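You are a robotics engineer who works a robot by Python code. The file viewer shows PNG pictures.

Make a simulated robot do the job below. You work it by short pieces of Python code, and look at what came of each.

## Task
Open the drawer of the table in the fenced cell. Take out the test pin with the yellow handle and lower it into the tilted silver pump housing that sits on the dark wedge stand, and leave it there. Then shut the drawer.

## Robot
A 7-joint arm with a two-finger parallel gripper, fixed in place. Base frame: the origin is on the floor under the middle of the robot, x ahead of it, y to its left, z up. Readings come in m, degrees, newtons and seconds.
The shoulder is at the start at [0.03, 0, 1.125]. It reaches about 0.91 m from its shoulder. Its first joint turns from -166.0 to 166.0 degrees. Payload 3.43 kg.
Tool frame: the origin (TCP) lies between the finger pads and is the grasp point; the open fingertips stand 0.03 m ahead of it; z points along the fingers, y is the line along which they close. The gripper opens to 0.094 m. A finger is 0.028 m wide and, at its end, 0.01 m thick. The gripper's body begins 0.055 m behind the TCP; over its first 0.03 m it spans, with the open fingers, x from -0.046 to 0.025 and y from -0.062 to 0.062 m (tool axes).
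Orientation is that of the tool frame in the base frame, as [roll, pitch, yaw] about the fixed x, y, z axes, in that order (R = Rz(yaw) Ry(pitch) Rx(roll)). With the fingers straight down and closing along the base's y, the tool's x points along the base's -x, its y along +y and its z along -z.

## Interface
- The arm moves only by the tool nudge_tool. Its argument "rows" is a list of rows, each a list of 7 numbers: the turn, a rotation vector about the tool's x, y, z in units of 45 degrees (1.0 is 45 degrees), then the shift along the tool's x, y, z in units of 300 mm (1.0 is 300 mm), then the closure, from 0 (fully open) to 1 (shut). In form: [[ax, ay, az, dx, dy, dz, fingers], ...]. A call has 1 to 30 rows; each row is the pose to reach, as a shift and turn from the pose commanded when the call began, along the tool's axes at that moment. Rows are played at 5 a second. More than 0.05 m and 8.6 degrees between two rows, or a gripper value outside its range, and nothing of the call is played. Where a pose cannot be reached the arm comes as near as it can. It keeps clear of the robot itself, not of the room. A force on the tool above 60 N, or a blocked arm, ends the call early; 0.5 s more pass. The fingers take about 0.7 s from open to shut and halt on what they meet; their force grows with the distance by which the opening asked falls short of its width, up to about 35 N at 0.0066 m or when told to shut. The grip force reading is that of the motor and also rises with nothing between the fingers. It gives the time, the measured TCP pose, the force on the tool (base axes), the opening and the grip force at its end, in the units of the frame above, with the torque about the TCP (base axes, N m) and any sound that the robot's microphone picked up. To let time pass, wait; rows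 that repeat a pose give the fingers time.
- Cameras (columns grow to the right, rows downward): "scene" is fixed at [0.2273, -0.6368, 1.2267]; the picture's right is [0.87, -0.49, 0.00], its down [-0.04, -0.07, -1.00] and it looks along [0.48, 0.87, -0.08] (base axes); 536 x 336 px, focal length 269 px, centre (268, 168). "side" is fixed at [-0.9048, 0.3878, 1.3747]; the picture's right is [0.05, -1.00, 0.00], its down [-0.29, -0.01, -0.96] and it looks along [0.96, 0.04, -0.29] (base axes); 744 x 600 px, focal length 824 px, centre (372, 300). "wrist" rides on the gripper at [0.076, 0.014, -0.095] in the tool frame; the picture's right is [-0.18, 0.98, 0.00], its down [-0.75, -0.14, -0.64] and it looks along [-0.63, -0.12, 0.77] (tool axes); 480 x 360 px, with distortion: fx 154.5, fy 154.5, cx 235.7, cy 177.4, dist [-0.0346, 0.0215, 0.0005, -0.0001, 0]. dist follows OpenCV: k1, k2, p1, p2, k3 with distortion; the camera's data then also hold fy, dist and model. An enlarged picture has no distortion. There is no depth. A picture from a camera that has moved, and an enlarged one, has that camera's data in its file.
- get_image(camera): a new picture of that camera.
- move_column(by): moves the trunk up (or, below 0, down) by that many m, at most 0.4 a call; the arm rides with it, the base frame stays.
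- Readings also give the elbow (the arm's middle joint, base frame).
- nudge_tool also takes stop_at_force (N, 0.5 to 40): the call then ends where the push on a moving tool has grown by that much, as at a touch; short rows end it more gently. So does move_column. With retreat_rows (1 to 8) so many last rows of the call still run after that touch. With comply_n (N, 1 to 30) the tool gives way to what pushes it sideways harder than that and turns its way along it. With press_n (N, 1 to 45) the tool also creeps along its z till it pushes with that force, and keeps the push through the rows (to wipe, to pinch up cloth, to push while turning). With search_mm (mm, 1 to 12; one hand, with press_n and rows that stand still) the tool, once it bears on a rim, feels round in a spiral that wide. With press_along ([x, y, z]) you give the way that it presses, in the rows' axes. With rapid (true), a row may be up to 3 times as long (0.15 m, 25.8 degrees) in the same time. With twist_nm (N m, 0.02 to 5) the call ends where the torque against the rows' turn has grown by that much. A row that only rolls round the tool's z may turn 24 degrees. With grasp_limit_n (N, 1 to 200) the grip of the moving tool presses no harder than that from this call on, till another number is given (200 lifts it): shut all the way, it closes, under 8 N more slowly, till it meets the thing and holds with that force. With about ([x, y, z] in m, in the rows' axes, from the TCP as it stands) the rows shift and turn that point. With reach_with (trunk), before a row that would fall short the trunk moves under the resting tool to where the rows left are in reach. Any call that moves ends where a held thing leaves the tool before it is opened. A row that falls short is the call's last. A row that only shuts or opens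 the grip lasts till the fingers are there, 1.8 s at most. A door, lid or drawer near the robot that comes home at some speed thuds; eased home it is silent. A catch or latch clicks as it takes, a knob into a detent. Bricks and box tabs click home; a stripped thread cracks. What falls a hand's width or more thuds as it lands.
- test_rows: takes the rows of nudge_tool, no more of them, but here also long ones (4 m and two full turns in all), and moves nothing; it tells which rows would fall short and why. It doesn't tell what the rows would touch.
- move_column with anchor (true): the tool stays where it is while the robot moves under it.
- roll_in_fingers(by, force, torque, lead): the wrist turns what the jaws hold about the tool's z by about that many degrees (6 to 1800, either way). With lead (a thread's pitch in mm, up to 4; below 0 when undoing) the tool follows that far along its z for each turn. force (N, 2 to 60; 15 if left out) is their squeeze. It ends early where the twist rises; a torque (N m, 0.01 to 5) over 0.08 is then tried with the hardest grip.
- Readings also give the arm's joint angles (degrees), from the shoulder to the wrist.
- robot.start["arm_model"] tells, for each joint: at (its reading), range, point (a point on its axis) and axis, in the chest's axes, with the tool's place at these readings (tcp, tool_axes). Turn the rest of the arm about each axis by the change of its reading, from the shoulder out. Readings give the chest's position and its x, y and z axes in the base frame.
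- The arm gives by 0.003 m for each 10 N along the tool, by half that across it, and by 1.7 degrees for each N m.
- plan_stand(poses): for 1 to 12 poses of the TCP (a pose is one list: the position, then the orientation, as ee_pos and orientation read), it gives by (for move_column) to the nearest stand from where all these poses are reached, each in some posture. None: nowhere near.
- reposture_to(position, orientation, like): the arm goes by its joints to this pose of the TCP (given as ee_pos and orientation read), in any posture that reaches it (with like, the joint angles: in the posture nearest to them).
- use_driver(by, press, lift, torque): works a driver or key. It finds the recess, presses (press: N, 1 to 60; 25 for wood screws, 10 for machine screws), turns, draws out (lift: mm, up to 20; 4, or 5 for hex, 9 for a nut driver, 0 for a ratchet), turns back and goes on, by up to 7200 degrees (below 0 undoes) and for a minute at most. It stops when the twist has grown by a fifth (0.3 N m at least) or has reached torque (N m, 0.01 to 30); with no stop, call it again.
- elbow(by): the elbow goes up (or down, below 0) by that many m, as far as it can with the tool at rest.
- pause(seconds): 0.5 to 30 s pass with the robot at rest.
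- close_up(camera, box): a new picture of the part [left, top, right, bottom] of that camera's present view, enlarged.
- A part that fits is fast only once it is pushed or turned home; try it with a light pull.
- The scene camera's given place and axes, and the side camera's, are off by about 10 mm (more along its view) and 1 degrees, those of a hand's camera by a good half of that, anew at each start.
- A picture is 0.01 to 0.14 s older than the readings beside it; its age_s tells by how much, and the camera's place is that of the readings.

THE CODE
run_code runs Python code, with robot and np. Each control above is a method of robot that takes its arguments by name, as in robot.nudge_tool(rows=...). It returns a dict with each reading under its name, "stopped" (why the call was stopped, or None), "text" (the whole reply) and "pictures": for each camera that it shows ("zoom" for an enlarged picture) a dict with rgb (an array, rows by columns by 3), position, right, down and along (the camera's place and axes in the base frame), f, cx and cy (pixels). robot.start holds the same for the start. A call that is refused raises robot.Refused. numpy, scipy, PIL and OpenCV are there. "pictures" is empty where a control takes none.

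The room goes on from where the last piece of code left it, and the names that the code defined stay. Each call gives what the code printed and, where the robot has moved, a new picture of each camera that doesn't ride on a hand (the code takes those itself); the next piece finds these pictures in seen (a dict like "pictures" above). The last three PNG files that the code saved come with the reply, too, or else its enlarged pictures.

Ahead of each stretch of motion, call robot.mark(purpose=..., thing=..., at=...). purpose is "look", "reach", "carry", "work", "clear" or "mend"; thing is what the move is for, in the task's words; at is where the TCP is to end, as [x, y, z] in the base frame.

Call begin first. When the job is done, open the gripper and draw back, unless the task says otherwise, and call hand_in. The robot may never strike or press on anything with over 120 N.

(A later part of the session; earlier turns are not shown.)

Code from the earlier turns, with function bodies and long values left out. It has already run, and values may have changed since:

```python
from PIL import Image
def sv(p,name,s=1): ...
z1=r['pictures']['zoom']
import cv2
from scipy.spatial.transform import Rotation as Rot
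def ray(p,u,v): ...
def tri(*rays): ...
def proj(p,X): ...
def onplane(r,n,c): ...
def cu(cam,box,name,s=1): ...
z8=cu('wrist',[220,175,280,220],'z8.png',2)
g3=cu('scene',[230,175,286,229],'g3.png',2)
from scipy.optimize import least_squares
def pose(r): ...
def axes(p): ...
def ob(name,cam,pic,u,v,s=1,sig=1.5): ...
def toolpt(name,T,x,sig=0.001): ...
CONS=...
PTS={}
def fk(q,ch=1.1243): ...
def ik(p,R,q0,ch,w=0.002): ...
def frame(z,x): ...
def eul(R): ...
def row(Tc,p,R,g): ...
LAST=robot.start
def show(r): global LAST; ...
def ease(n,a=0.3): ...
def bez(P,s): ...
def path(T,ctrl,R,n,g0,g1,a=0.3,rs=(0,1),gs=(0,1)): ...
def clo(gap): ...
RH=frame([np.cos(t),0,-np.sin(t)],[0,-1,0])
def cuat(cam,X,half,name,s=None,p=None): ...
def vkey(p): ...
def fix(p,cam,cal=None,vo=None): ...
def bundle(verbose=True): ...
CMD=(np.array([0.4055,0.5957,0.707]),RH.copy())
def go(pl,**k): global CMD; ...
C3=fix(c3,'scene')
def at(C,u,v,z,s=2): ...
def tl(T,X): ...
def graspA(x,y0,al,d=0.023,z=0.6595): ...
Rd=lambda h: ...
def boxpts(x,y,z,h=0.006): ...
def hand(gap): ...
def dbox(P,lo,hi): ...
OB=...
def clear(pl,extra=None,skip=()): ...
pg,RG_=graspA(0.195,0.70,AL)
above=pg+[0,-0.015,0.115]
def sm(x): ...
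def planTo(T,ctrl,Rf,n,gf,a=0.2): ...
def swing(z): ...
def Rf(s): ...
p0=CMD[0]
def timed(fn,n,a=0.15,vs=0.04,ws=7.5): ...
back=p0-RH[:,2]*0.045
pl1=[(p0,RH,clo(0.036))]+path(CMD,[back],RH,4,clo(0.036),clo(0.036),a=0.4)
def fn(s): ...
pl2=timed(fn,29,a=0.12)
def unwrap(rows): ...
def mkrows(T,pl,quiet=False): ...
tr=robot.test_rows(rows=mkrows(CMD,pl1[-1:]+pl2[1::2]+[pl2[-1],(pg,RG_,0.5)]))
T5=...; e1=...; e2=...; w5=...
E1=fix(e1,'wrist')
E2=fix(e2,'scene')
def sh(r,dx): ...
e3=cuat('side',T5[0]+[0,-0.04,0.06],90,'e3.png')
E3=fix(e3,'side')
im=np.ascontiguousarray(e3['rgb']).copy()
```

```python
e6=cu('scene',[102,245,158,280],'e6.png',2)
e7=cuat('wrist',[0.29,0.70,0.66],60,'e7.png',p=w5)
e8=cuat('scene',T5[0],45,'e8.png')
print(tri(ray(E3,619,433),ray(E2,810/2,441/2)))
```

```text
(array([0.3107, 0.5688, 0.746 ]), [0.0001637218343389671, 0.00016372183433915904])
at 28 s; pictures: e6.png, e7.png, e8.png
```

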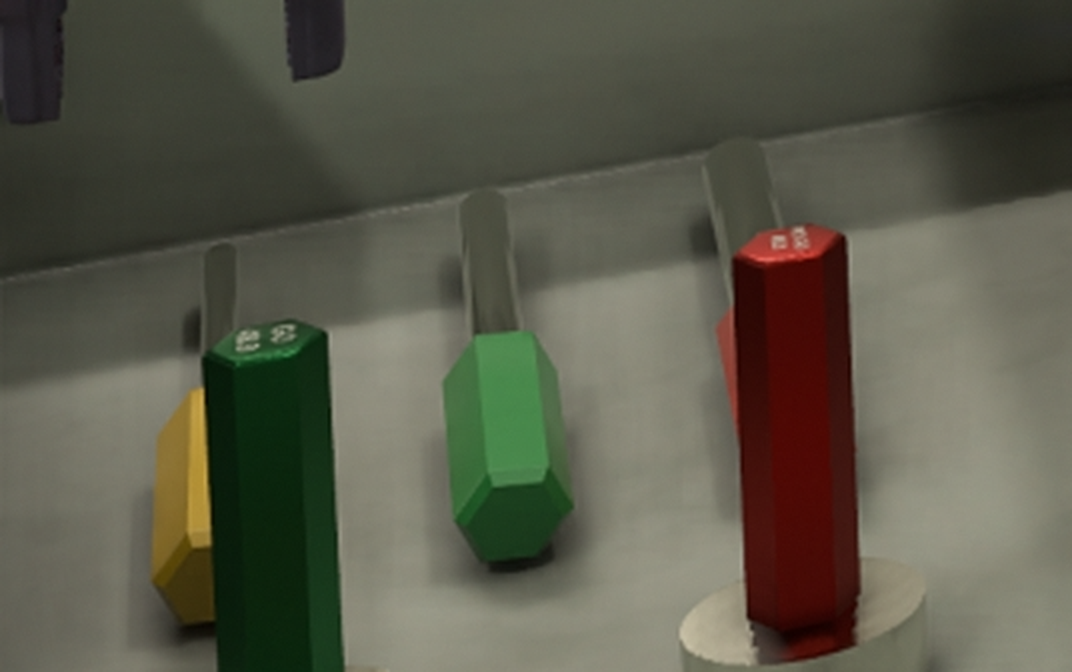

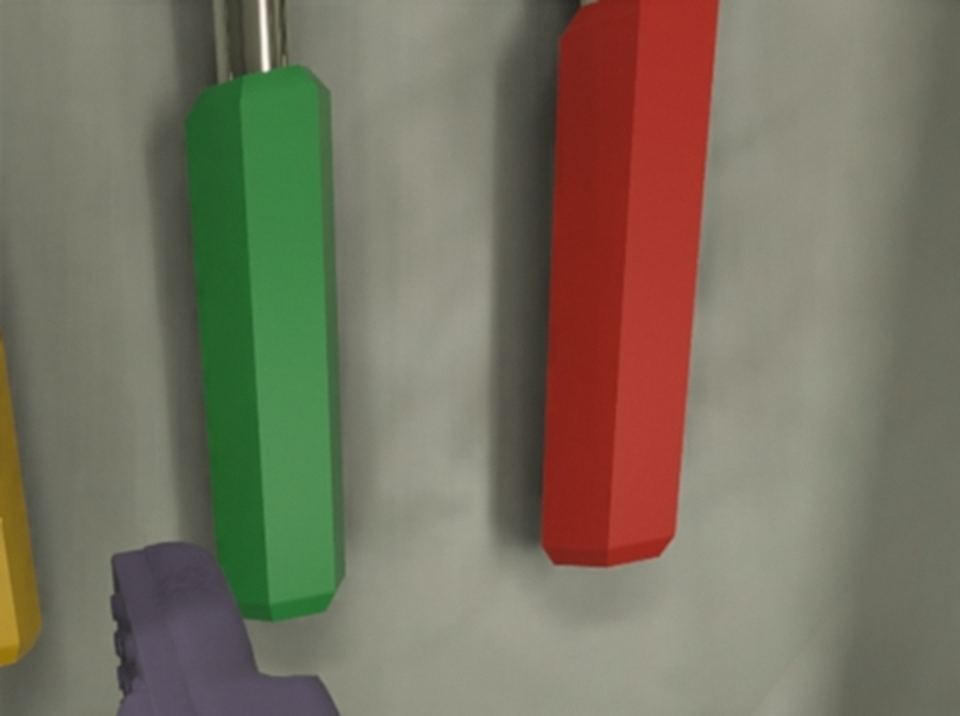

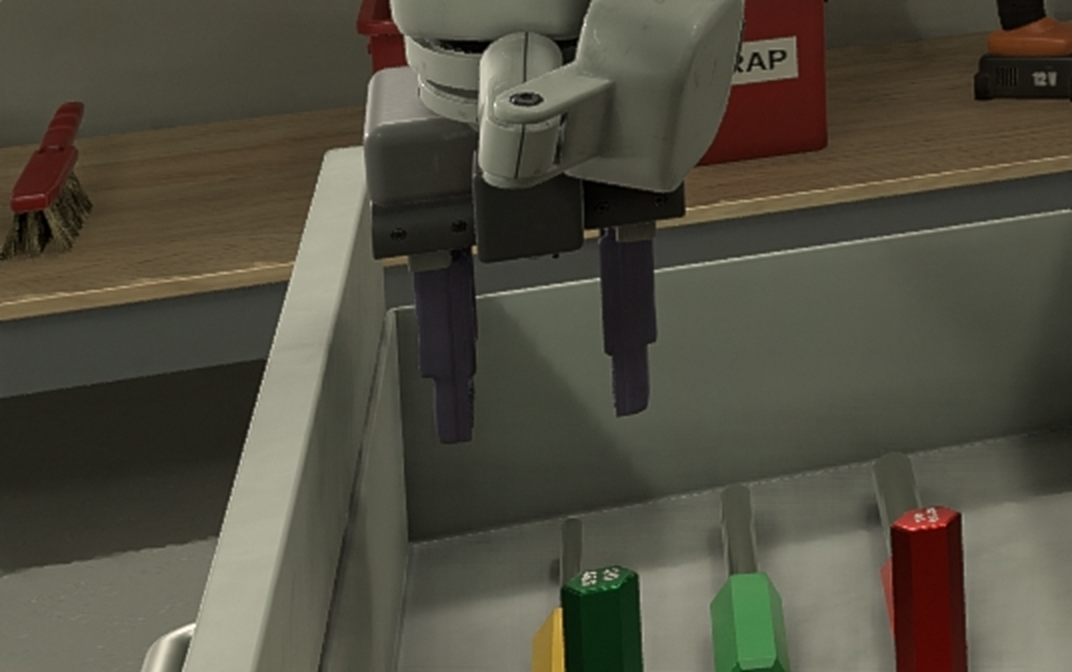

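```python
ob('gpBL','wrist',e7,267,605,2,1.5);ob('gpBL','scene',e6,488,473,2,1)
ob('gpBR','wrist',e7,334,593,2,1.5);ob('gpBR','scene',e6,547,467,2,1)
ob('gpFL','wrist',e7,240,100,2,1.5);ob('gpFL','scene',e6,477,337,2,1)
ob('gpFR','wrist',e7,319,87,2,1.5);ob('gpFR','scene',e6,534,332,2,1)
ob('ypBL','wrist',e1,471,561,2,1.5);ob('ypBL','scene',e6,187,533,2,1)
ob('rTop','side',e3,619,433,1,1.5);ob('rTop','scene',e6,790,241,2,1)
T5b=(np.array([0.1928,0.6792,0.7972]),T5[1])
toolpt('f5a',T5b,[-0.014,0.0219,0.03]);toolpt('f5b',T5b,[-0.014,-0.0219,0.03])
ob('f5a','scene',e6,293,81,2,1);ob('f5b','scene',e6,60,121,2,1)
CONS+= [lambda X:(X['gpBL'][2]-np.array([X[k][2] for k in('gpBR','gpFL','gpFR','ypBL')]))/0.0005]
bundle()
```

```text
scene [-0.3458  0.1499 -0.0335] [4.9628 6.9526 4.2931] +- [0.12 0.18 0.12] [3.3 2.3 2.8]
side [-0.5715 -0.6849 -0.1341] [-0.5582 -3.2854 -2.9684] +- [0.14 0.18 0.1 ] [4.  3.4 2.7]
wrist [-0.017  -0.5168 -0.3619] [ 0.2724 -0.6989  9.1072] +- [0.14 0.16 0.16] [0.8 0.8 0.9]
[0.1962 0.3832 1.3931] [-0.01 -0.04 -0.01] [-0.2  0.1 -0. ]
[0.1975 0.3825 1.2733] [ 0.02 -0.   -0.01] [-0.1 -0.1 -0.1]
[0.2068 0.7286 0.9079] [0.01 0.02 0.01] [ 0.3 -0.  -0. ]
[0.2817 0.5186 0.7978] [-0.04 -0.02 -0.02] [-0.3  0.5  0.1]
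dBL [0.4527 0.9129 0.6332] [1.8 2.1 1.5] [('si', [1.1, 0.6]), ('wr', [0.0, -0.0])]
dBR [0.4549 0.2852 0.6331] [1.4 1.1 1.5] [('si', [-0.6, -0.2]), ('wr', [0.0, 0.2]), ('wr', [0.2, 0.2])]
dTL [0.4527 0.9127 0.8134] [1.8 2.1 1.1] [('si', [-0.1, -0.3]), ('sc', [0.0, -0.1]), ('wr', [0.5, 0.1])]
dTR [0.4551 0.2854 0.8136] [1.3 1.  1.1] [('si', [0.2, 0.6]), ('sc', [0.1, -0.1]), ('wr', [-0.3, -0.2]), ('wr', [-0.4, -0.0])]
f0Lm [0.2732 0.4235 1.2677] [0.8 1.  0.8] [('sc', [-0.4, 0.3])]
f0Ln [0.2589 0.417  1.2672] [0.8 0.6 0.7] [('si', [0.3, -0.5]), ('wr', [-0.8, -0.8])]
f0Rf [0.2865 0.3217 1.2676] [0.8 0.8 0.9] [('wr', [1.7, -0.4])]
f0Rm [0.2721 0.3193 1.2674] [0.8 1.  0.8] [('sc', [0.4, -0.0])]
f0Rn [0.2589 0.3213 1.2676] [0.8 0.7 0.7] [('si', [-0.2, -0.4]), ('wr', [1.7, -1.7])]
f2Ln [0.3742 0.5822 0.7145] [0.8 1.  0.9] [('sc', [0.7, -1.3])]
f5a [0.2153 0.6731 0.7647] [0.6 1.  0.7] [('sc', [-0.3, 0.1])]
f5b [0.1702 0.673  0.7644] [0.6 1.  0.7] [('sc', [0.2, -0.2])]
gpBL [0.2505 0.6644 0.6673] [0.7 1.  0.8] [('wr', [0.3, -0.7]), ('sc', [-0.1, 0.9])]
gpBR [0.2627 0.664  0.6669] [0.7 1.  0.9] [('wr', [-0.4, 0.6]), ('sc', [0.1, -0.8])]
gpFL [0.2506 0.7464 0.6675] [0.7 1.  0.9] [('wr', [0.4, -0.2]), ('sc', [-0.2, 0.4])]
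gpFR [0.2629 0.7458 0.6669] [0.7 1.  0.9] [('wr', [0.1, 0.4]), ('sc', [-0.2, -0.9])]
hLb [0.4529 0.6985 0.7   ] [1.3 1.6 1.2] [('si', [-0.2, 1.7]), ('sc', [0.4, 0.5]), ('wr', [-0.7, 0.6]), ('wr', [-0.6, 1.7]), ('wr', [0.0, -0.2])]
hLc [0.414  0.6978 0.7014] [2.5 2.4 2.7] [('si', [-1.0, -1.0]), ('sc', [0.1, 0.6]), ('wr', [-0.6, -0.3])]
hRb [0.4536 0.4994 0.7   ] [1.3 1.2 1.2] [('si', [1.3, 2.2]), ('sc', [0.1, -0.2]), ('wr', [-0.2, 0.2]), ('wr', [-2.7, 1.6]), ('wr', [-0.1, -0.5])]
hRc [0.4139 0.4995 0.7013] [2.4 2.  2.6] [('si', [0.8, -0.1]), ('sc', [0.3, 0.1]), ('wr', [0.6, -0.3])]
labBR [0.4536 0.3498 0.7663] [1.3 1.  1.2] [('si', [0.1, -0.1]), ('sc', [-0.2, 0.2]), ('wr', [0.2, 0.5]), ('wr', [-0.1, -0.3])]
labTL [0.4541 0.4497 0.7836] [1.2 1.1 1.2] [('si', [0.4, 0.2]), ('sc', [0.7, -0.5]), ('wr', [0.2, -1.1]), ('wr', [0.2, 0.2])]
rTop [0.3094 0.5689 0.7467] [0.7 1.2 1. ] [('si', [-0.2, -0.6]), ('sc', [-0.1, 0.3])]
screw [0.4384 0.563  0.8487] [1.1 1.  0.9] [('si', [-0.1, -0.5]), ('sc', [-0.3, 0.9]), ('wr', [-0.0, 0.3]), ('wr', [-0.0, 0.1])]
tabFR [ 0.4525 -0.0483  0.8995] [2.  1.4 1.3] [('si', [-0.0, 0.4]), ('sc', [-0.2, -0.0]), ('wr', [-0.1, 0.8])]
wBR [0.7866 0.2722 0.9841] [1.8 1.8 1.4] [('si', [-0.0, -0.2]), ('sc', [-0.0, 0.1])]
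wFL [0.653  0.4028 0.948 ] [1.3 1.3 1.1] [('si', [-0.2, 0.1]), ('sc', [0.1, -0.1]), ('wr', [-0.2, -0.2]), ('wr', [-0.0, 0.1])]
wFR [0.6339 0.302  0.9484] [1.3 1.3 1.1] [('si', [-0.5, -0.4]), ('sc', [0.2, 0.0]), ('wr', [-0.5, -0.7]), ('wr', [-0.1, 0.2])]
ypBL [0.1905 0.6649 0.6675] [0.6 1.  0.9] [('wr', [0.1, -0.2]), ('sc', [0.0, 0.3])]
cost 16.15959650684489
at 28 s; pictures: none, as the robot has not moved
```

```python
OB['floor']=([0.12,0.3,0.6],[0.55,0.9,0.6432]);OB['gg']=([0.198,0.556,0.643],[0.224,0.582,0.7467]);OB['gpin']=([0.2427,0.66,0.643],[0.2705,0.87,0.6672])
fkp,fkR,_=fk(np.array(LAST['joint angles']),1.0053);print(eul(fkR))
CMD=(np.array([0.1928,0.6792,0.7972]),Rot.from_rotvec(np.radians([0.2,0.1,0])).as_matrix()@CMD[1])
pg,RG_=graspA(0.1968,0.709,14,d=0.0232,z=0.6552)
pl=path(CMD,[[0.1968,pg[1]+0.002,0.76],pg],RG_,10,clo(0.044),clo(0.044),a=0.4)
clear(pl)
print(robot.test_rows(rows=mkrows(CMD,pl))['text'],pg)
```

```text
[-179.9152  -14.4501   89.9396]
{'front': (0.0159, 'body', 3), 'inner': (0.0127, 'body', 6), 'table': (0.1712, 'head', 8), 'floor': (0.002, 'fing', 9), 'gg': (0.0143, 'brk', 9), 'rg': (0.037, 'head', 9), 'gpin': (0.0096, 'fing', 9), 'wallL': (0.1293, 'cam', 9)}
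rows 10 max step 0.0206 0.04 0.04
every row is in reach [0.1968 0.7034 0.6777]
at 28 s; pictures: scene, side
```

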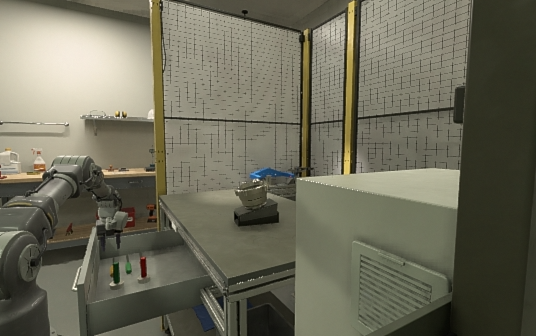

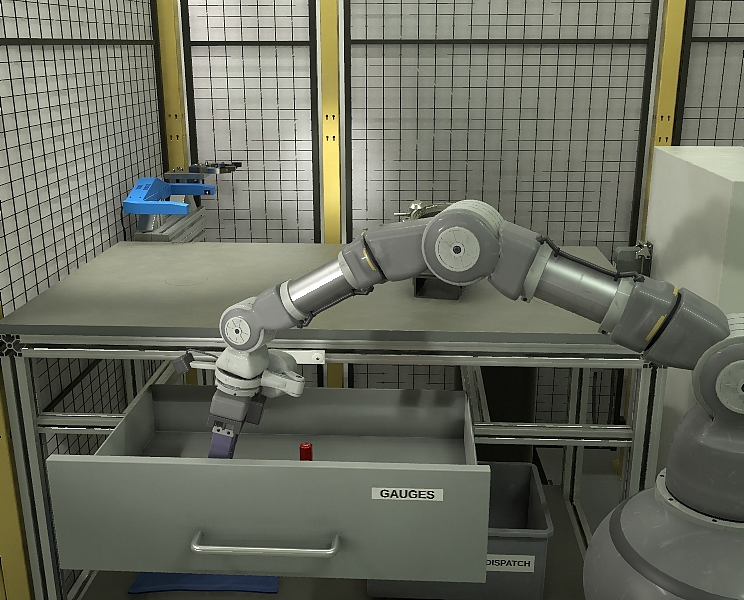

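```python
robot.mark(purpose='reach',thing='test pin with the yellow handle',at=pg.tolist())
go(pl)
T6=pose(LAST);w6=robot.get_image(camera='wrist')['pictures']['wrist']
print(fk(np.array(LAST['joint angles']),LAST['chest position'][2])[0])
f1=cuat('wrist',[0.197,0.71,0.66],75,'f1.png',p=w6);f2=cuat('scene',[0.2,0.68,0.73],55,'f2.png');f3=cuat('side',[0.2,0.64,0.8],100,'f3.png')
```

```text
rows 10 max step 0.0206 0.04 0.04
{'stopped': None, 'clock': 30.6, 'ee_pos': [0.1969, 0.7042, 0.6763], 'orientation': [-179.9, -14.2, 89.9], 'ft_force': [-0.2, 0.7, -0.4], 'wrist_torque': [0.0, 0.03, 0.04], 'finger_gap': 0.0438, 'grip_force': 0.1, 'joint angles': [-75.2, 82.9, 1.1, 37.4, 3.6, 46.0, 163.0], 'elbow': [0.1259, 0.354, 1.0132], 'chest position': [0.0006, -0.0, 1.0053]}
joints allow a turn about the tool's z of [10.0, -350.0]
meas-cmd [ 0.1  0.8 -1.4] [ 0.2   0.1  -0.08]
[0.1977 0.705  0.6777]
at 31 s; pictures: scene, side, f1.png, f2.png, f3.png
```

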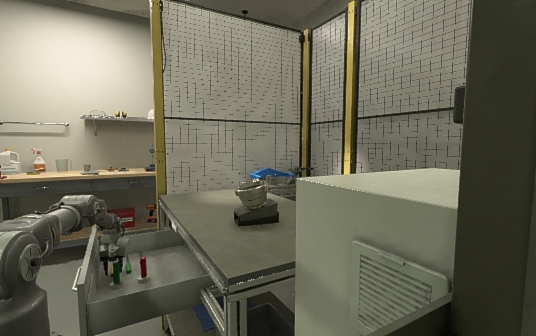

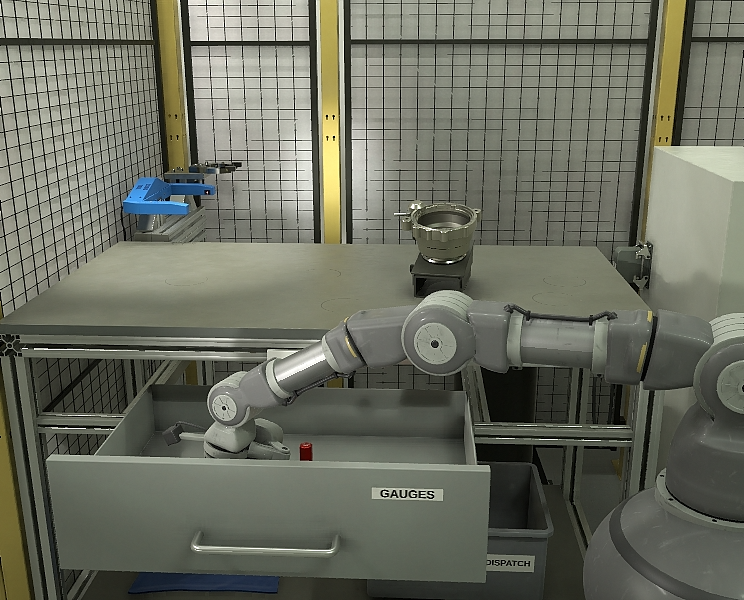

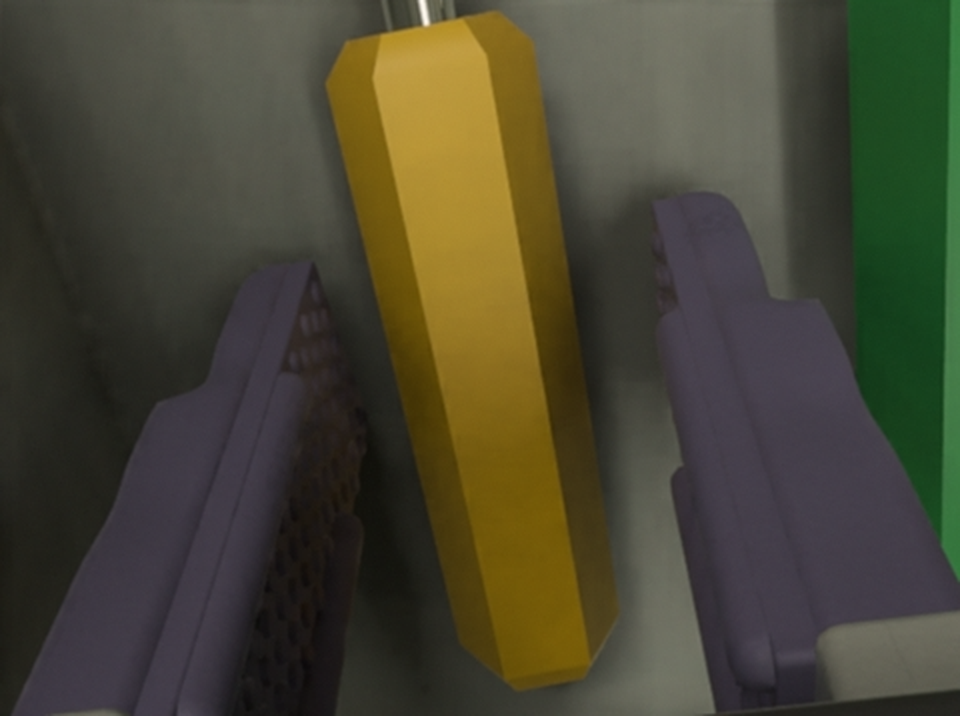

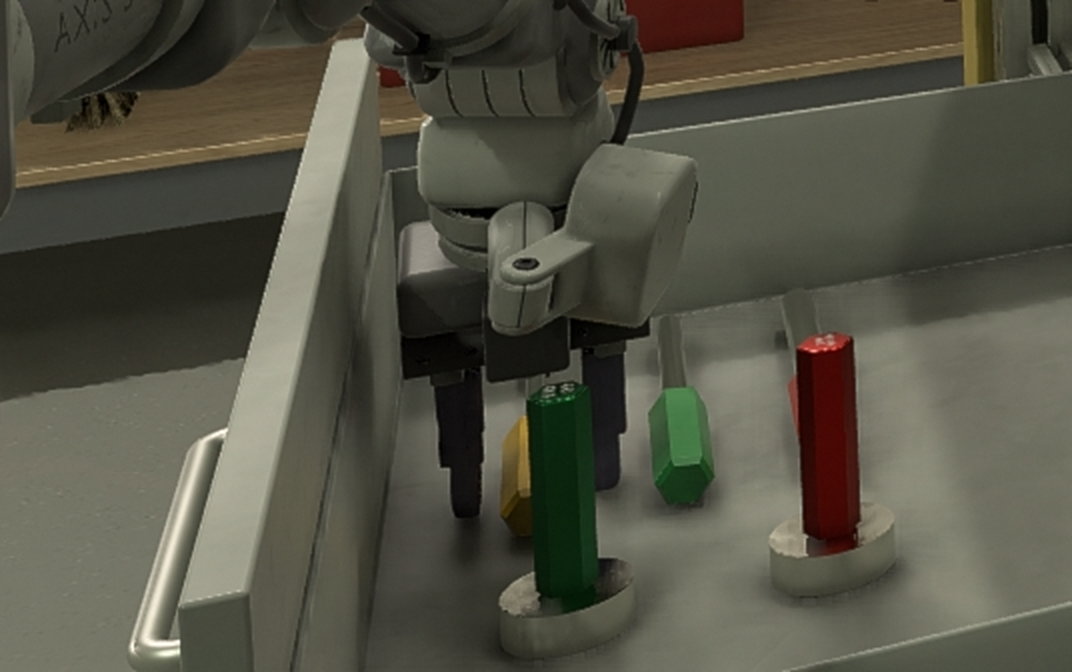

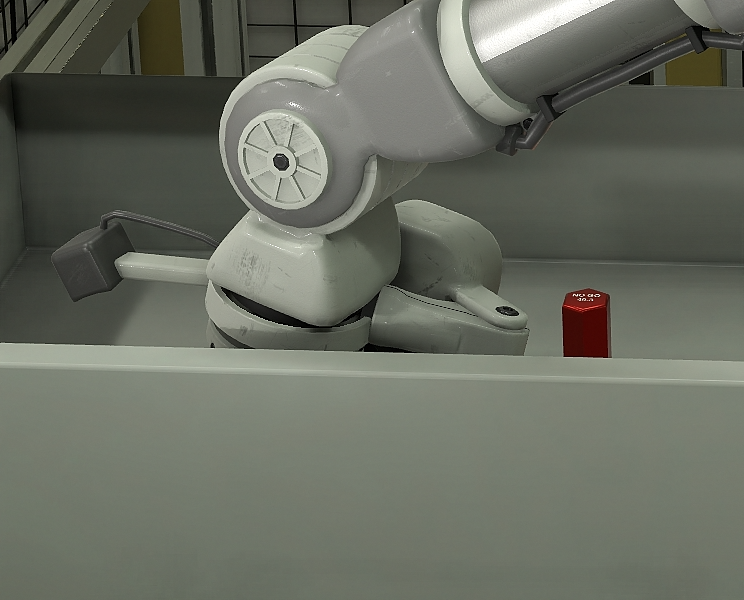

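```python
F1=fix(f1,'wrist');E1=fix(e1,'wrist')
for a,b in [((392,86),(373,78)),((466,76),(488,58)),((471,561),(501,677)),((537,553),(588,665)),((356,106),(326,86)),((559,530),(619,606))]:
    X,e=tri(ray(E1,a[0]/2,a[1]/2),ray(F1,b[0]/2,b[1]/2));print(X,np.array(e),tl(T6,X))
go([(pg,RG_,1.0)])
f4=cuat('wrist',[0.197,0.71,0.66],75,'f4.png',p=w6);f5=cuat('scene',[0.2,0.68,0.70],45,'f5.png')
```

```text
[0.1907 0.7464 0.6617] [0.0008 0.0008] [ 0.0373 -0.0062  0.0245]
[0.2036 0.7459 0.6593] [0.0009 0.0009] [0.0362 0.0067 0.0267]
[0.1912 0.6644 0.6667] [0.0009 0.0009] [-0.041  -0.0056 -0.0005]
[0.204  0.6636 0.6652] [0.0007 0.0007] [-0.0421  0.0071  0.0008]
[0.1826 0.7457 0.649 ] [0.0005 0.0005] [ 0.0336 -0.0143  0.0367]
[0.2091 0.6641 0.6522] [0.0009 0.0009] [-0.0447  0.0123  0.0136]
rows 1 max step 0.0 0.0 0.0
{'stopped': None, 'clock': 31.7, 'ee_pos': [0.1981, 0.7033, 0.6781], 'orientation': [179.9, -14.0, 90.1], 'ft_force': [-0.6, -0.4, 1.2], 'wrist_torque': [-0.01, 0.03, -0.02], 'finger_gap': 0.0237, 'grip_force': 34.7, 'joint angles': [-75.4, 82.9, 0.8, 37.2, 3.4, 46.3, 163.3], 'elbow': [0.1223, 0.3542, 1.0115], 'chest position': [0.0006, -0.0001, 1.0053]}
mean force [0.2, -0.1, 0.77]
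joints allow a turn about the tool's z of [10.0, -350.0]
meas-cmd [ 1.3 -0.1  0.4] [ 0.   -0.1   0.08]
at 32 s; pictures: scene, side, f4.png, f5.png
```

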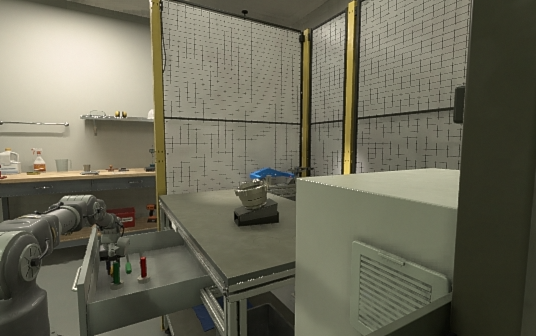

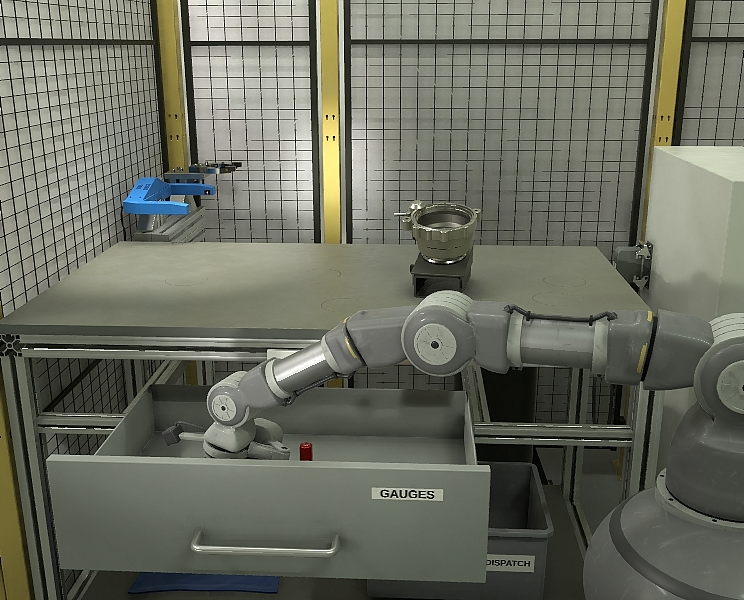

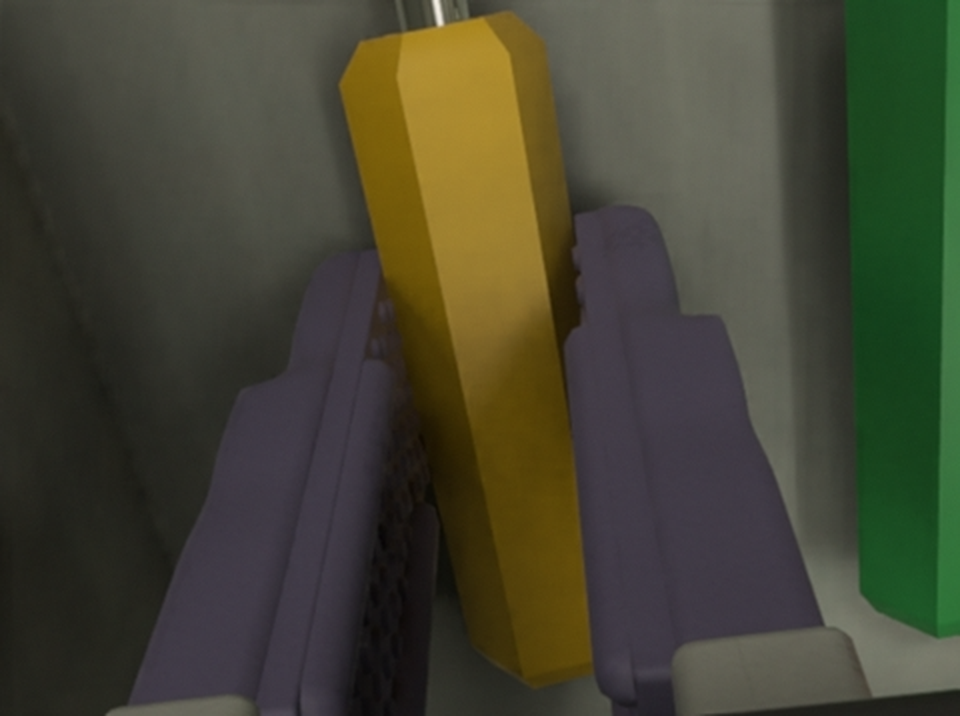

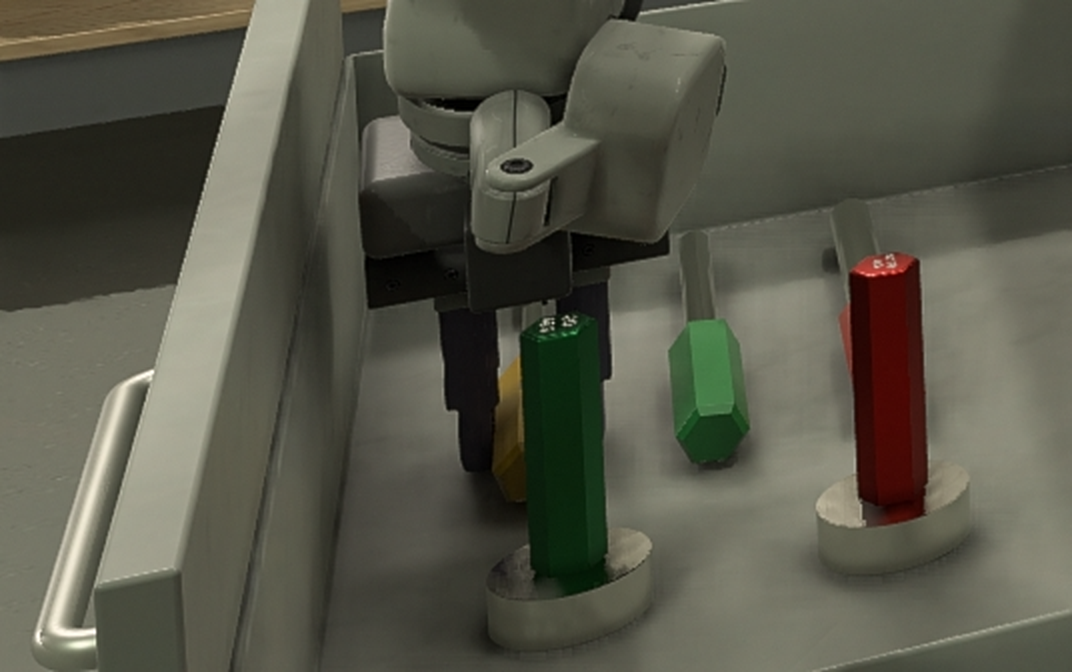

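```python
T6=(np.array([0.1975,0.7037,0.6774]),pose(LAST)[1])
Z1=fix(z1,'side');G3=fix(g3,'scene');Z8=fix(z8,'wrist')
k1p=lambda u,v:ray(Z1,150+u/3,70+v/3);k2p=lambda u,v:ray(G3,110+u/5,10+v/5);k3p=lambda u,v:ray(Z8,100+u/4,210+v/4)
print('holes',tri(k1p(1098,212),k2p(977,282)),tri(k1p(140,326),k2p(316,250)),tri(k1p(277,428),k3p(987,335)))
rim=[k1p(*p) for p in[(192,300),(1099,280),(650,104),(650,487),(420,140),(900,128),(1000,168),(300,425),(480,473),(850,455),(1000,395)]]+[k2p(*p) for p in[(86,395),(1061,175),(930,130),(500,198),(300,264),(250,445),(600,395),(850,314)]]+[k3p(*p) for p in[(600,236),(400,270),(200,385),(60,540),(800,262),(1000,380),(1090,485)]]
def nvec(t,h):return np.array([np.sin(t)*np.cos(h),np.sin(t)*np.sin(h),np.cos(t)])
def circ(c,n,r,N=720):
    a=np.cross(n,[0,1,0]);a/=np.linalg.norm(a);b=np.cross(n,a);t=np.linspace(0,2*np.pi,N);return c+r*(np.outer(np.cos(t),a)+np.outer(np.sin(t),b))
def cres(c,n,r,rays):
    Pc=circ(c,n,r,4000);out=[]
    for o,d in rays:
        X=onplane((o,d),n,n@c);out.append(np.sign(np.linalg.norm(X-c)-r)*np.linalg.norm(np.cross(Pc-o,d),axis=1).min())
    return np.array(out)*1000
s=least_squares(lambda x:cres(x[:3],nvec(x[3],x[4]),x[5],rim),[0.7,0.34,1.05,0.23,2.95,0.065],diff_step=1e-3)
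HC=s.x[:3];HN=nvec(*s.x[3:5]);print(HC,np.degrees(s.x[3:5]),s.x[5],s.fun.round(1))
nw=np.cross(PTS['wBR']-PTS['wFR'],PTS['wFL']-PTS['wFR']);nw/=np.linalg.norm(nw);WC=(PTS['wBR']+PTS['wFL'])/2
print('wedge',nw,HN,WC,(HC-WC)@nw,HC-WC-nw*((HC-WC)@nw))
disc=[k3p(*p) for p in[(393,316),(430,357),(480,383),(545,393),(610,378),(665,335),(692,287)]]
s2=least_squares(lambda x:cres(HC-HN*x[0],HN,x[1],disc),[0.07,0.022],diff_step=1e-2);print('disc depth,r',s2.x,s2.fun.round(1))
ring=[k3p(*p) for p in[(300,362),(360,418),(440,455),(540,470),(650,450),(730,400),(793,318)]]
s2=least_squares(lambda x:cres(HC-HN*x[0],HN,x[1],ring),[0.07,0.03],diff_step=1e-2);print('ring depth,r',s2.x,s2.fun.round(1))
for dd in (0.06,0.07,0.08):print(dd,(proj(Z8,HC-HN*dd)-[100,210])*4)
```

```text
holes (array([0.7254, 0.2756, 1.0588]), [0.00017362451380459714, 0.00017362451380480774]) (array([0.6961, 0.4129, 1.0468]), [0.00024502194983725296, 0.00024502194983732186]) (array([0.6639, 0.393 , 1.0389]), [1.2179924764545645e-06, 1.2179924763119038e-06])
[0.7022 0.3414 1.052 ] [ 13.277  169.8442] 0.06415454432907854 [ 0.   0.5 -0.1  1.  -1.1  0.5  0.1  0.6  0.4 -0.1 -0.7  1.7  0.1  0.5
  0.4  0.2  0.6  0.8  0.2 -0.2 -0.7 -1.8  0.3  0.1 -0.9 -0.4]
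wedge [-0.219   0.0458  0.9747] [-0.2261  0.0405  0.9733] [0.7198 0.3375 0.966 ] 0.08780038590674608 [ 0.0016 -0.0001  0.0004]
disc depth,r [0.0741 0.0203] [ 0.4 -0.  -0.   0.2  0.1 -0.4 -0.2]
ring depth,r [0.0762 0.0353] [ 0.4 -0.  -0.1  0.1  0.2 -0.2 -0.3]
0.06 [548.3762 339.9198]
0.07 [543.1292 290.0212]
0.08 [538.0268 241.4988]
at 32 s; pictures: none, as the robot has not moved
```

```python
HN=(HN+nw)/2;HN/=np.linalg.norm(HN)
W6=fix(w6,'wrist');T6m=(np.array([0.1969,0.7042,0.6763]),Rot.from_euler('xyz',[-179.9,-14.2,89.9],degrees=True).as_matrix())
camp=tl(T6m,W6['position']);camR=T6m[1].T@axes(W6);print(camp)
def wcam(p,R):
    q=dict(W6);q['position']=p+R@camp;q['right'],q['down'],q['along']=(R@camR).T;return q
a=np.radians(14);PD=np.array([np.cos(a),0,np.sin(a)]);GC=np.array([0,0,0.0228])
def Rins(d,h):
    # pin direction d (to the tip), hand heading h
    hv=np.array([np.cos(np.radians(h)),np.sin(np.radians(h)),0]);e=hv-d*(hv@d);e/=np.linalg.norm(e)
    A=np.array([PD,[0,1,0],np.cross(PD,[0,1,0])]).T;B=np.array([d,np.cross(e,d),e]).T;return B@A.T
RI=Rins(-HN,25);print(eul(RI))
rv=Rot.from_matrix(RG_.T@RI).as_rotvec();print(np.degrees(rv),np.degrees(np.linalg.norm(rv)))
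q0=np.array(LAST['joint angles'])
pI=HC+HN*0.18-RI@GC
for name,rvv in(('short',rv),('long',rv*(1-2*np.pi/np.linalg.norm(rv)))):
    q=q0.copy();print(name)
    for s in np.linspace(0,1,21):
        R=RG_@Rot.from_rotvec(rvv*s).as_matrix();p=bez([[0.2,0.69,0.9],[0.25,0.6,1.2],pI],s)
        q,e=ik(p,R,q,1.005)
        if round(s*20)%2==0:print(round(s,2),q.round(0),round(e,1),R@PD,R[:,2])
```

```text
[ 0.071   0.0153 -0.0886]
[-113.6362   81.4984  -88.8696]
[ -71.3194  -68.3297 -106.5215] 145.2660403490916
short
0.0 [-75.  59.   1.  49.   3.  59. 164.] 0.0 [0. 1. 0.] [ 0.      0.2419 -0.9703]
0.1 [-77.  56.  -3.  44.  -4.  71. 157.] 0.0 [-0.1388  0.9817 -0.1304] [ 0.1342  0.135  -0.9817]
0.2 [-79.  54.  -6.  41. -11.  79. 148.] 0.0 [-0.2491  0.928  -0.2772] [ 0.2818  0.0502 -0.9582]
0.3 [-80.  49.  -9.  43. -19.  82. 137.] 0.0 [-0.3239  0.8422 -0.4311] [ 0.4335 -0.0073 -0.9011]
0.4 [-81.  44. -11.  50. -27.  79. 127.] 0.0 [-0.3582  0.7299 -0.5821] [ 0.5795 -0.0336 -0.8143]
0.5 [-82.  37. -14.  60. -36.  73. 118.] 0.0 [-0.35    0.5983 -0.7208] [ 0.7105 -0.0271 -0.7031]
0.6 [-81.  30. -17.  71. -47.  63. 111.] 0.0 [-0.2997  0.4558 -0.8381] [ 0.8182  0.0118 -0.5748]
0.7 [-79.  25. -21.  81. -59.  50. 107.] 0.0 [-0.2106  0.3114 -0.9266] [ 0.8956  0.0806 -0.4376]
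0.8 [-75.  21. -26.  89. -75.  35. 107.] 0.0 [-0.0884  0.1745 -0.9807] [ 0.9377  0.1748 -0.3001]
0.9 [ -67.   20.  -29.   93. -107.   20.  124.] 0.0 [ 0.0591  0.0537 -0.9968] [ 0.942   0.2886 -0.1713]
1.0 [ -33.   22.   -3.   90. -162.   19.  157.] 0.0 [ 0.2225 -0.0431 -0.974 ] [ 0.9081  0.4145 -0.0593]
long
0.0 [-75.  59.   1.  49.   3.  59. 164.] 0.0 [0. 1. 0.] [ 0.      0.2419 -0.9703]
0.1 [-66.  48.   7.  63.  16.  49. 166.] 0.0 [0.2383 0.9603 0.1453] [-0.1558  0.4255 -0.8915]
0.2 [-55.  39.  15.  76.  31.  41. 165.] 0.0 [0.4863 0.8465 0.2166] [-0.2421  0.6165 -0.7492]
0.3 [-41.  34.  26.  86.  52.  33. 158.] 0.0 [0.7094 0.6746 0.2041] [-0.2468  0.7885 -0.5633]
0.4 [-27.  31.  36.  95.  79.  29. 145.] 0.0 [0.8767 0.4684 0.1094] [-0.1695  0.9176 -0.3595]
0.5 [-19.  27.  38. 102. 108.  33. 133.] 0.0 [ 0.965   0.2565 -0.0542] [-0.0207  0.9859 -0.1661]
0.6 [-15.  23.  37. 107. 131.  39. 132.] 0.0 [ 0.9621  0.0683 -0.2642] [ 0.1788  0.9838 -0.0101]
0.7 [-13.  21.  36. 109. 149.  42. 135.] 0.0 [ 0.8682 -0.07   -0.4912] [0.4014 0.9117 0.0871]
0.8 [-17.  19.  26. 108. 164.  40. 145.] 0.0 [ 0.6966 -0.1393 -0.7039] [0.6162 0.7796 0.1118]
0.9 [-41.  18.  -9. 101. 164.  33. 172.] 11.5 [ 0.4709 -0.1299 -0.8726] [0.7933 0.6059 0.0606]
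1.0 [ -4.  24.  29.  89. 164.  16. 172.] 37.8 [ 0.2225 -0.0431 -0.974 ] [ 0.9081  0.4145 -0.0593]
at 32 s; pictures: none, as the robot has not moved
```

```python
FC=HC-HN*0.074
def cyl(p0,p1,r,n=12,h=0.006):
    d=p1-p0;L=np.linalg.norm(d);d/=L;a=np.cross(d,[0,1,0]) if abs(d[1])<0.9 else np.cross(d,[1,0,0]);a/=np.linalg.norm(a);b=np.cross(d,a)
    return np.array([p0+d*s+r*(np.cos(t)*a+np.sin(t)*b) for s in np.linspace(0,L,int(L/h)+2) for t in np.arange(n)*2*np.pi/n])
PIN={'handle':cyl(GC-0.049*PD,GC+0.041*PD,0.014),'shaft':cyl(GC+0.041*PD,GC+0.161*PD,0.004)}
cam0=wcam(np.zeros(3),np.eye(3));mask=np.zeros((360,480),np.uint8)
Hh=hand(0.024)['fing']
for Pp in [Hh[Hh[:,1]>0],Hh[Hh[:,1]<0],PIN['handle'],PIN['shaft'][:120]]:
    cv2.fillConvexPoly(mask,cv2.convexHull(proj(cam0,Pp).round().astype(np.int32)),1)
cv2.fillConvexPoly(mask,np.array([[112,233],[364,208],[480,360],[20,360]],np.int32),1)
mask[0,:]=mask[-1,:]=1;mask[:,0]=mask[:,-1]=1
DT=cv2.distanceTransform(1-mask,cv2.DIST_L2,3)
def dhous(W):
    v=W-HC;h=v@HN;r=np.linalg.norm(v-np.outer(h,HN),axis=1)
    return np.hypot(np.maximum(r-0.085,0),np.maximum(h-0.015,0)).min()
ALL=np.vstack(list(hand(0.024).values())+list(PIN.values()))[::7]
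fl=circ(FC,HN,0.036,12)
for s in (0.4,0.5,0.6,0.7,0.8):
    R=RG_@Rot.from_rotvec(rv*s).as_matrix();res=[]
    for x in np.arange(0.5,0.75,0.02):
      for y in np.arange(0.2,0.56,0.02):
        for z in np.arange(1.08,1.3,0.02):
            p=np.array([x,y,z])
            if np.linalg.norm(p-0.205*R[:,2]-[0.03,0,1.005])>0.672:continue
            c=wcam(p,R)
            if ((fl-c['position'])@c['along']).min()<0.03:continue
            uv=proj(c,fl)
            if uv.min()<0 or uv[:,0].max()>479 or uv[:,1].max()>359:continue
            m=DT[uv[:,1].astype(int),uv[:,0].astype(int)].min()
            if m<3:continue
            dh=dhous(p+ALL@R.T)
            if dh<0.025:continue
            v=c['position']-FC;res.append((round(np.degrees(np.arccos(v@HN/np.linalg.norm(v))),1),p.round(2).tolist(),int(m),round(dh,3),uv.mean(0).round().tolist()))
    res.sort();print(s,len(res));[print('   ',r) for r in res[:4]]
```

```text
0.4 248
    (np.float64(21.5), [0.56, 0.26, 1.28], 3, np.float64(0.156), [238.0, 30.0])
    (np.float64(23.1), [0.56, 0.26, 1.26], 6, np.float64(0.141), [243.0, 33.0])
    (np.float64(23.4), [0.54, 0.28, 1.28], 4, np.float64(0.172), [240.0, 47.0])
    (np.float64(23.7), [0.54, 0.26, 1.28], 10, np.float64(0.169), [245.0, 36.0])
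0.5 158
    (np.float64(31.1), [0.5, 0.26, 1.28], 3, np.float64(0.183), [242.0, 27.0])
    (np.float64(31.2), [0.62, 0.38, 1.18], 3, np.float64(0.064), [189.0, 87.0])
    (np.float64(32.6), [0.5, 0.28, 1.26], 5, np.float64(0.174), [240.0, 43.0])
    (np.float64(32.6), [0.52, 0.28, 1.24], 4, np.float64(0.146), [240.0, 43.0])
0.6 384
    (np.float64(29.3), [0.56, 0.38, 1.28], 7, np.float64(0.143), [165.0, 33.0])
    (np.float64(29.3), [0.58, 0.38, 1.26], 7, np.float64(0.117), [161.0, 34.0])
    (np.float64(29.3), [0.6, 0.38, 1.24], 7, np.float64(0.092), [157.0, 36.0])
    (np.float64(29.3), [0.62, 0.38, 1.22], 6, np.float64(0.069), [152.0, 37.0])
0.7 517
    (np.float64(37.6), [0.54, 0.44, 1.26], 3, np.float64(0.15), [123.0, 29.0])
    (np.float64(37.8), [0.5, 0.42, 1.28], 3, np.float64(0.178), [143.0, 26.0])
    (np.float64(37.9), [0.52, 0.46, 1.28], 8, np.float64(0.184), [118.0, 32.0])
    (np.float64(38.2), [0.56, 0.44, 1.24], 6, np.float64(0.129), [119.0, 33.0])
0.8 336
    (np.float64(48.5), [0.52, 0.46, 1.2], 5, np.float64(0.136), [99.0, 30.0])
    (np.float64(48.6), [0.5, 0.42, 1.2], 5, np.float64(0.13), [132.0, 28.0])
    (np.float64(48.7), [0.5, 0.5, 1.22], 7, np.float64(0.18), [77.0, 31.0])
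    (np.float64(49.1), [0.5, 0.44, 1.2], 11, np.float64(0.14), [121.0, 33.0])
at 32 s; pictures: none, as the robot has not moved
```

```python
up=np.array([0.215,0.675,0.90])
pl=path(CMD,[pg+[0.001,0,0.15],up],RG_,11,1,1,a=0.35)
clear(pl,PIN);tr=robot.test_rows(rows=mkrows(CMD,pl));print(tr['text'])
if 'every row' in tr['text']:
    robot.mark(purpose='carry',thing='test pin with the yellow handle',at=up.tolist());go(pl)
    T7=pose(LAST);print(fk(np.array(LAST['joint angles']),LAST['chest position'][2])[0])
    w7=robot.get_image(camera='wrist')['pictures']['wrist']
    m1=cuat('side',up+[0,0.05,0],100,'m1.png');m2=cuat('scene',up+[0,0.05,-0.02],45,'m2.png');m3=cuat('wrist',up+RG_@GC,75,'m3.png',p=w7)
```

```text
{'front': (0.0173, 'body', 0), 'inner': (0.0128, 'body', 0), 'table': (0.1626, 'head', 7), 'floor': (0.0001, 'handle', 0), 'gg': (0.016, 'brk', 0), 'rg': (0.0371, 'head', 0), 'gpin': (0.0252, 'fing', 0), 'wallL': (0.0301, 'shaft', 0)}
rows 11 max step 0.0317 0.0 0.0
every row is in reach
rows 11 max step 0.0317 0.0 0.0
{'stopped': None, 'clock': 34.4, 'ee_pos': [0.2156, 0.6751, 0.8999], 'orientation': [179.9, -13.9, 90.0], 'ft_force': [-0.4, -0.2, -0.3], 'wrist_torque': [-0.01, -0.03, 0.0], 'finger_gap': 0.0237, 'grip_force': 34.8, 'joint angles': [-73.6, 56.2, -0.3, 53.5, 4.7, 57.0, 161.4], 'elbow': [0.124, 0.3107, 1.1766], 'chest position': [0.0006, -0.0, 1.0053]}
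joints allow a turn about the tool's z of [20.0, -360.0]
meas-cmd [ 0.6  0.1 -0.1] [-0.1  -0.1  -0.02]
[0.2159 0.6755 0.9001]
at 34 s; pictures: scene, side, m1.png, m2.png, m3.png
```

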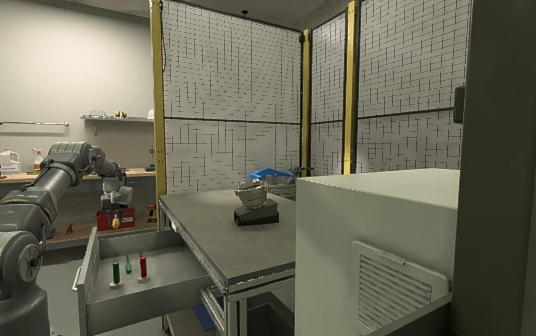

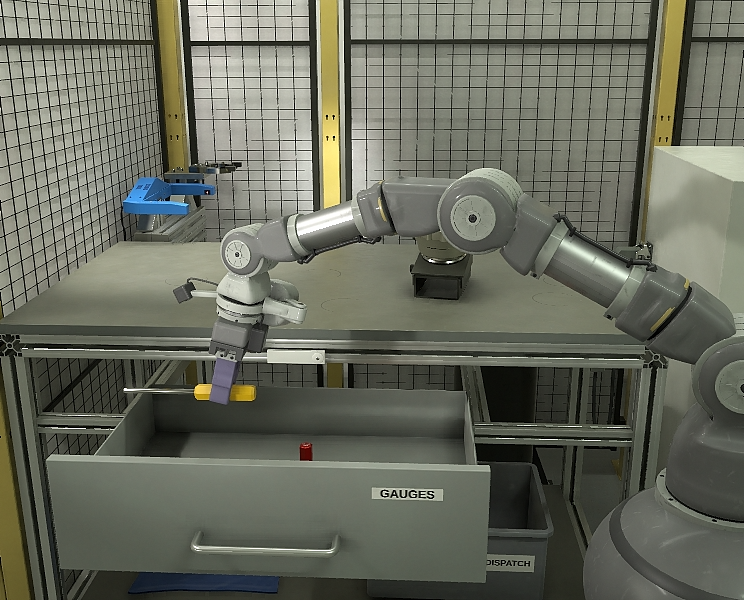

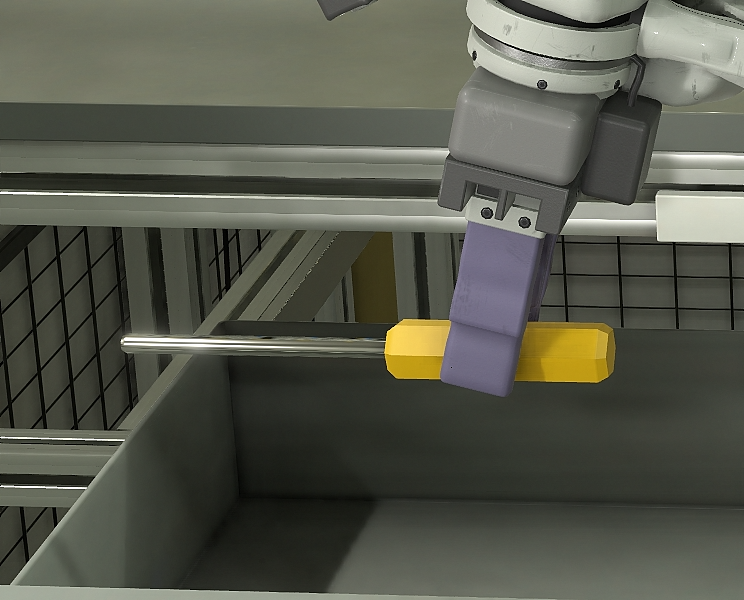

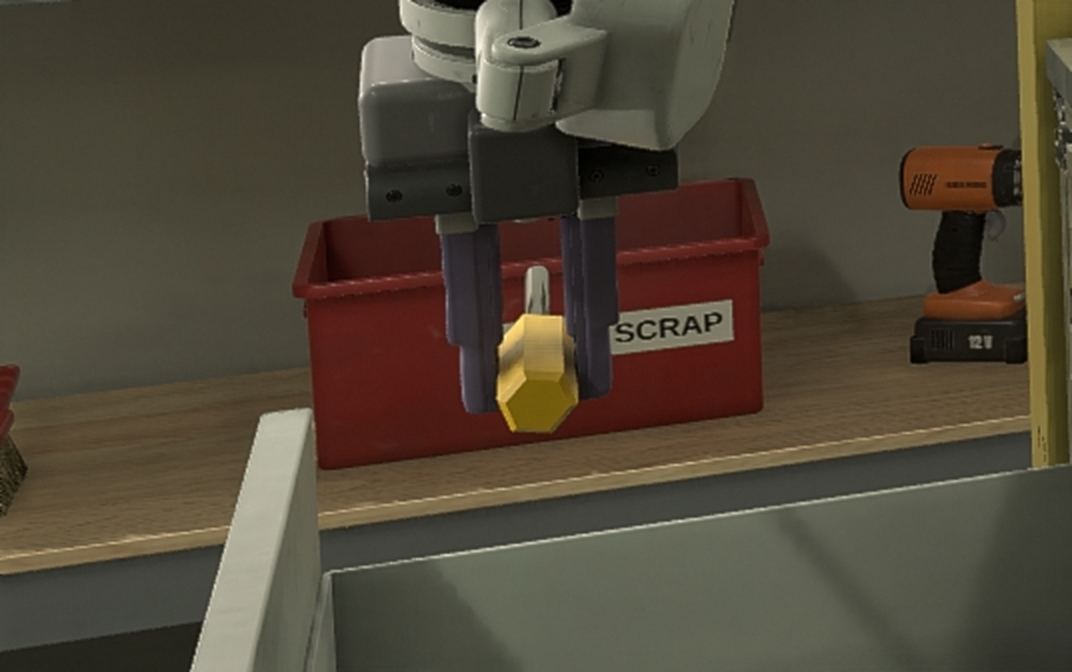

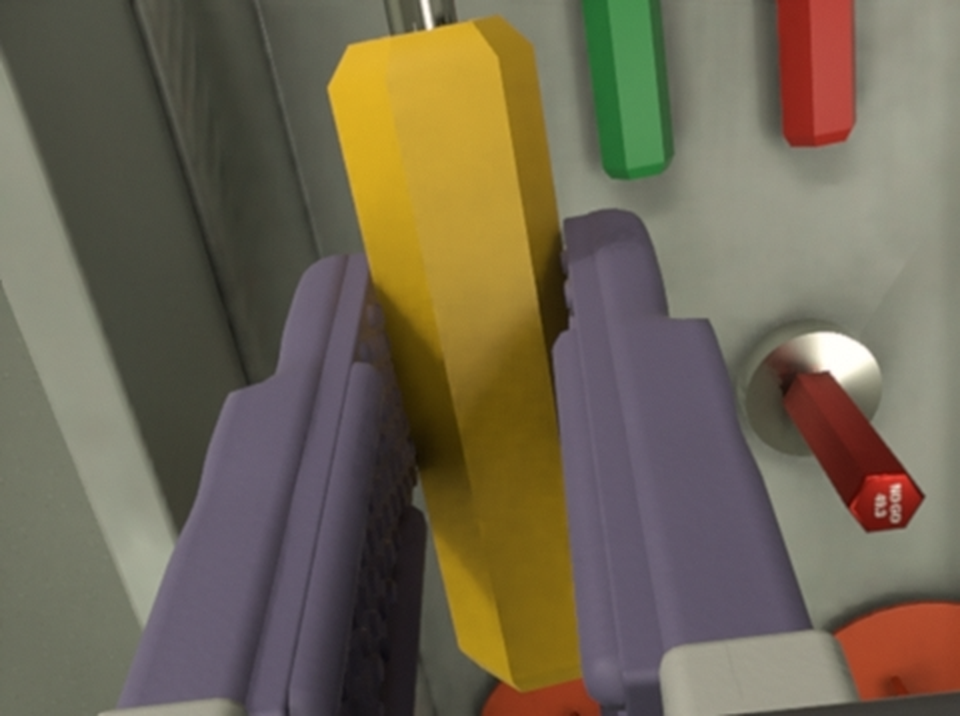

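```python
M1=fix(m1,'side');M2=fix(m2,'scene')
tipW,e=tri(ray(M1,121,344),ray(M2,537/2,275/2));print(tipW,e,tl(T7,tipW))
buttW,e=tri(ray(M1,610,353),ray(M2,537/2,402/2));print(buttW,e,tl(T7,buttW))
print('len',np.linalg.norm(tipW-buttW),'shoulder',tl(T7,onplane(ray(M1,390,349),[1,0,0],0.2156)))
print(proj(M1,T7[0]+T7[1]@[0.014,-0.022,0.03]),proj(M1,T7[0]+T7[1]@[-0.014,-0.022,0.03]))
RV=RG_@Rot.from_rotvec(rv*0.6).as_matrix();pV=np.array([0.59,0.39,1.22])
pl=path(CMD,[[0.26,0.61,1.17],pV],RV,20,1,1,a=0.3)
clear(pl,PIN);print(min(dhous(p+ALL@R.T) for p,R,g in pl));tr=robot.test_rows(rows=mkrows(CMD,pl));print(tr['text'])
if 'every row' in tr['text']:
    robot.mark(purpose='carry',thing='test pin with the yellow handle',at=pV.tolist());go(pl)
    T8=pose(LAST);print(fk(np.array(LAST['joint angles']),LAST['chest position'][2])[0])
    w8=robot.get_image(camera='wrist')['pictures']['wrist'];sv(w8,'w8.png',2)
    n1=cuat('wrist',HC-0.02*HN,85,'n1.png',p=w8);n2=cuat('wrist',FC,40,'n2.png',p=w8)
```

```text
[0.2148 0.8297 0.8786] [0.0001587320197748843, 0.0001587320197747851] [ 0.1449 -0.0009  0.0578]
[0.2153 0.6297 0.8797] [0.0005127896821717296, 0.0005127896821717692] [-0.0489 -0.0003  0.0087]
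len 0.19996809613760774 shoulder [ 0.0378 -0.0001  0.0313]
[434.4576 383.0189] [503.1017 400.1542]
{'front': (0.0868, 'fing', 0), 'inner': (0.1358, 'fing', 0), 'table': (0.1655, 'shaft', 12), 'floor': (0.2216, 'handle', 0), 'gg': (0.128, 'handle', 0), 'rg': (0.1499, 'handle', 0), 'gpin': (0.1995, 'handle', 0), 'wallL': (0.1396, 'shaft', 0)}
0.09332889284223449
rows 20 max step 0.0434 6.23 6.23
every row is in reach
rows 20 max step 0.0434 6.23 6.23
{'stopped': None, 'clock': 38.7, 'ee_pos': [0.59, 0.3889, 1.2199], 'orientation': [146.1, 46.0, 137.8], 'ft_force': [0.9, 0.0, -1.0], 'wrist_torque': [-0.03, 0.03, -0.04], 'finger_gap': 0.0237, 'grip_force': 35.1, 'joint angles': [-51.4, 30.5, -12.1, 59.9, -36.3, 51.4, 83.8], 'elbow': [0.1737, 0.1626, 1.2995], 'chest position': [0.0008, -0.0001, 1.0052]}
joints allow a turn about the tool's z of [130.0, -260.0]
meas-cmd [ 0.  -1.1 -0.1] [0.   0.12 0.02]
[0.5893 0.3907 1.221 ]
at 39 s; pictures: scene, side, w8.png, n1.png, n2.png
```

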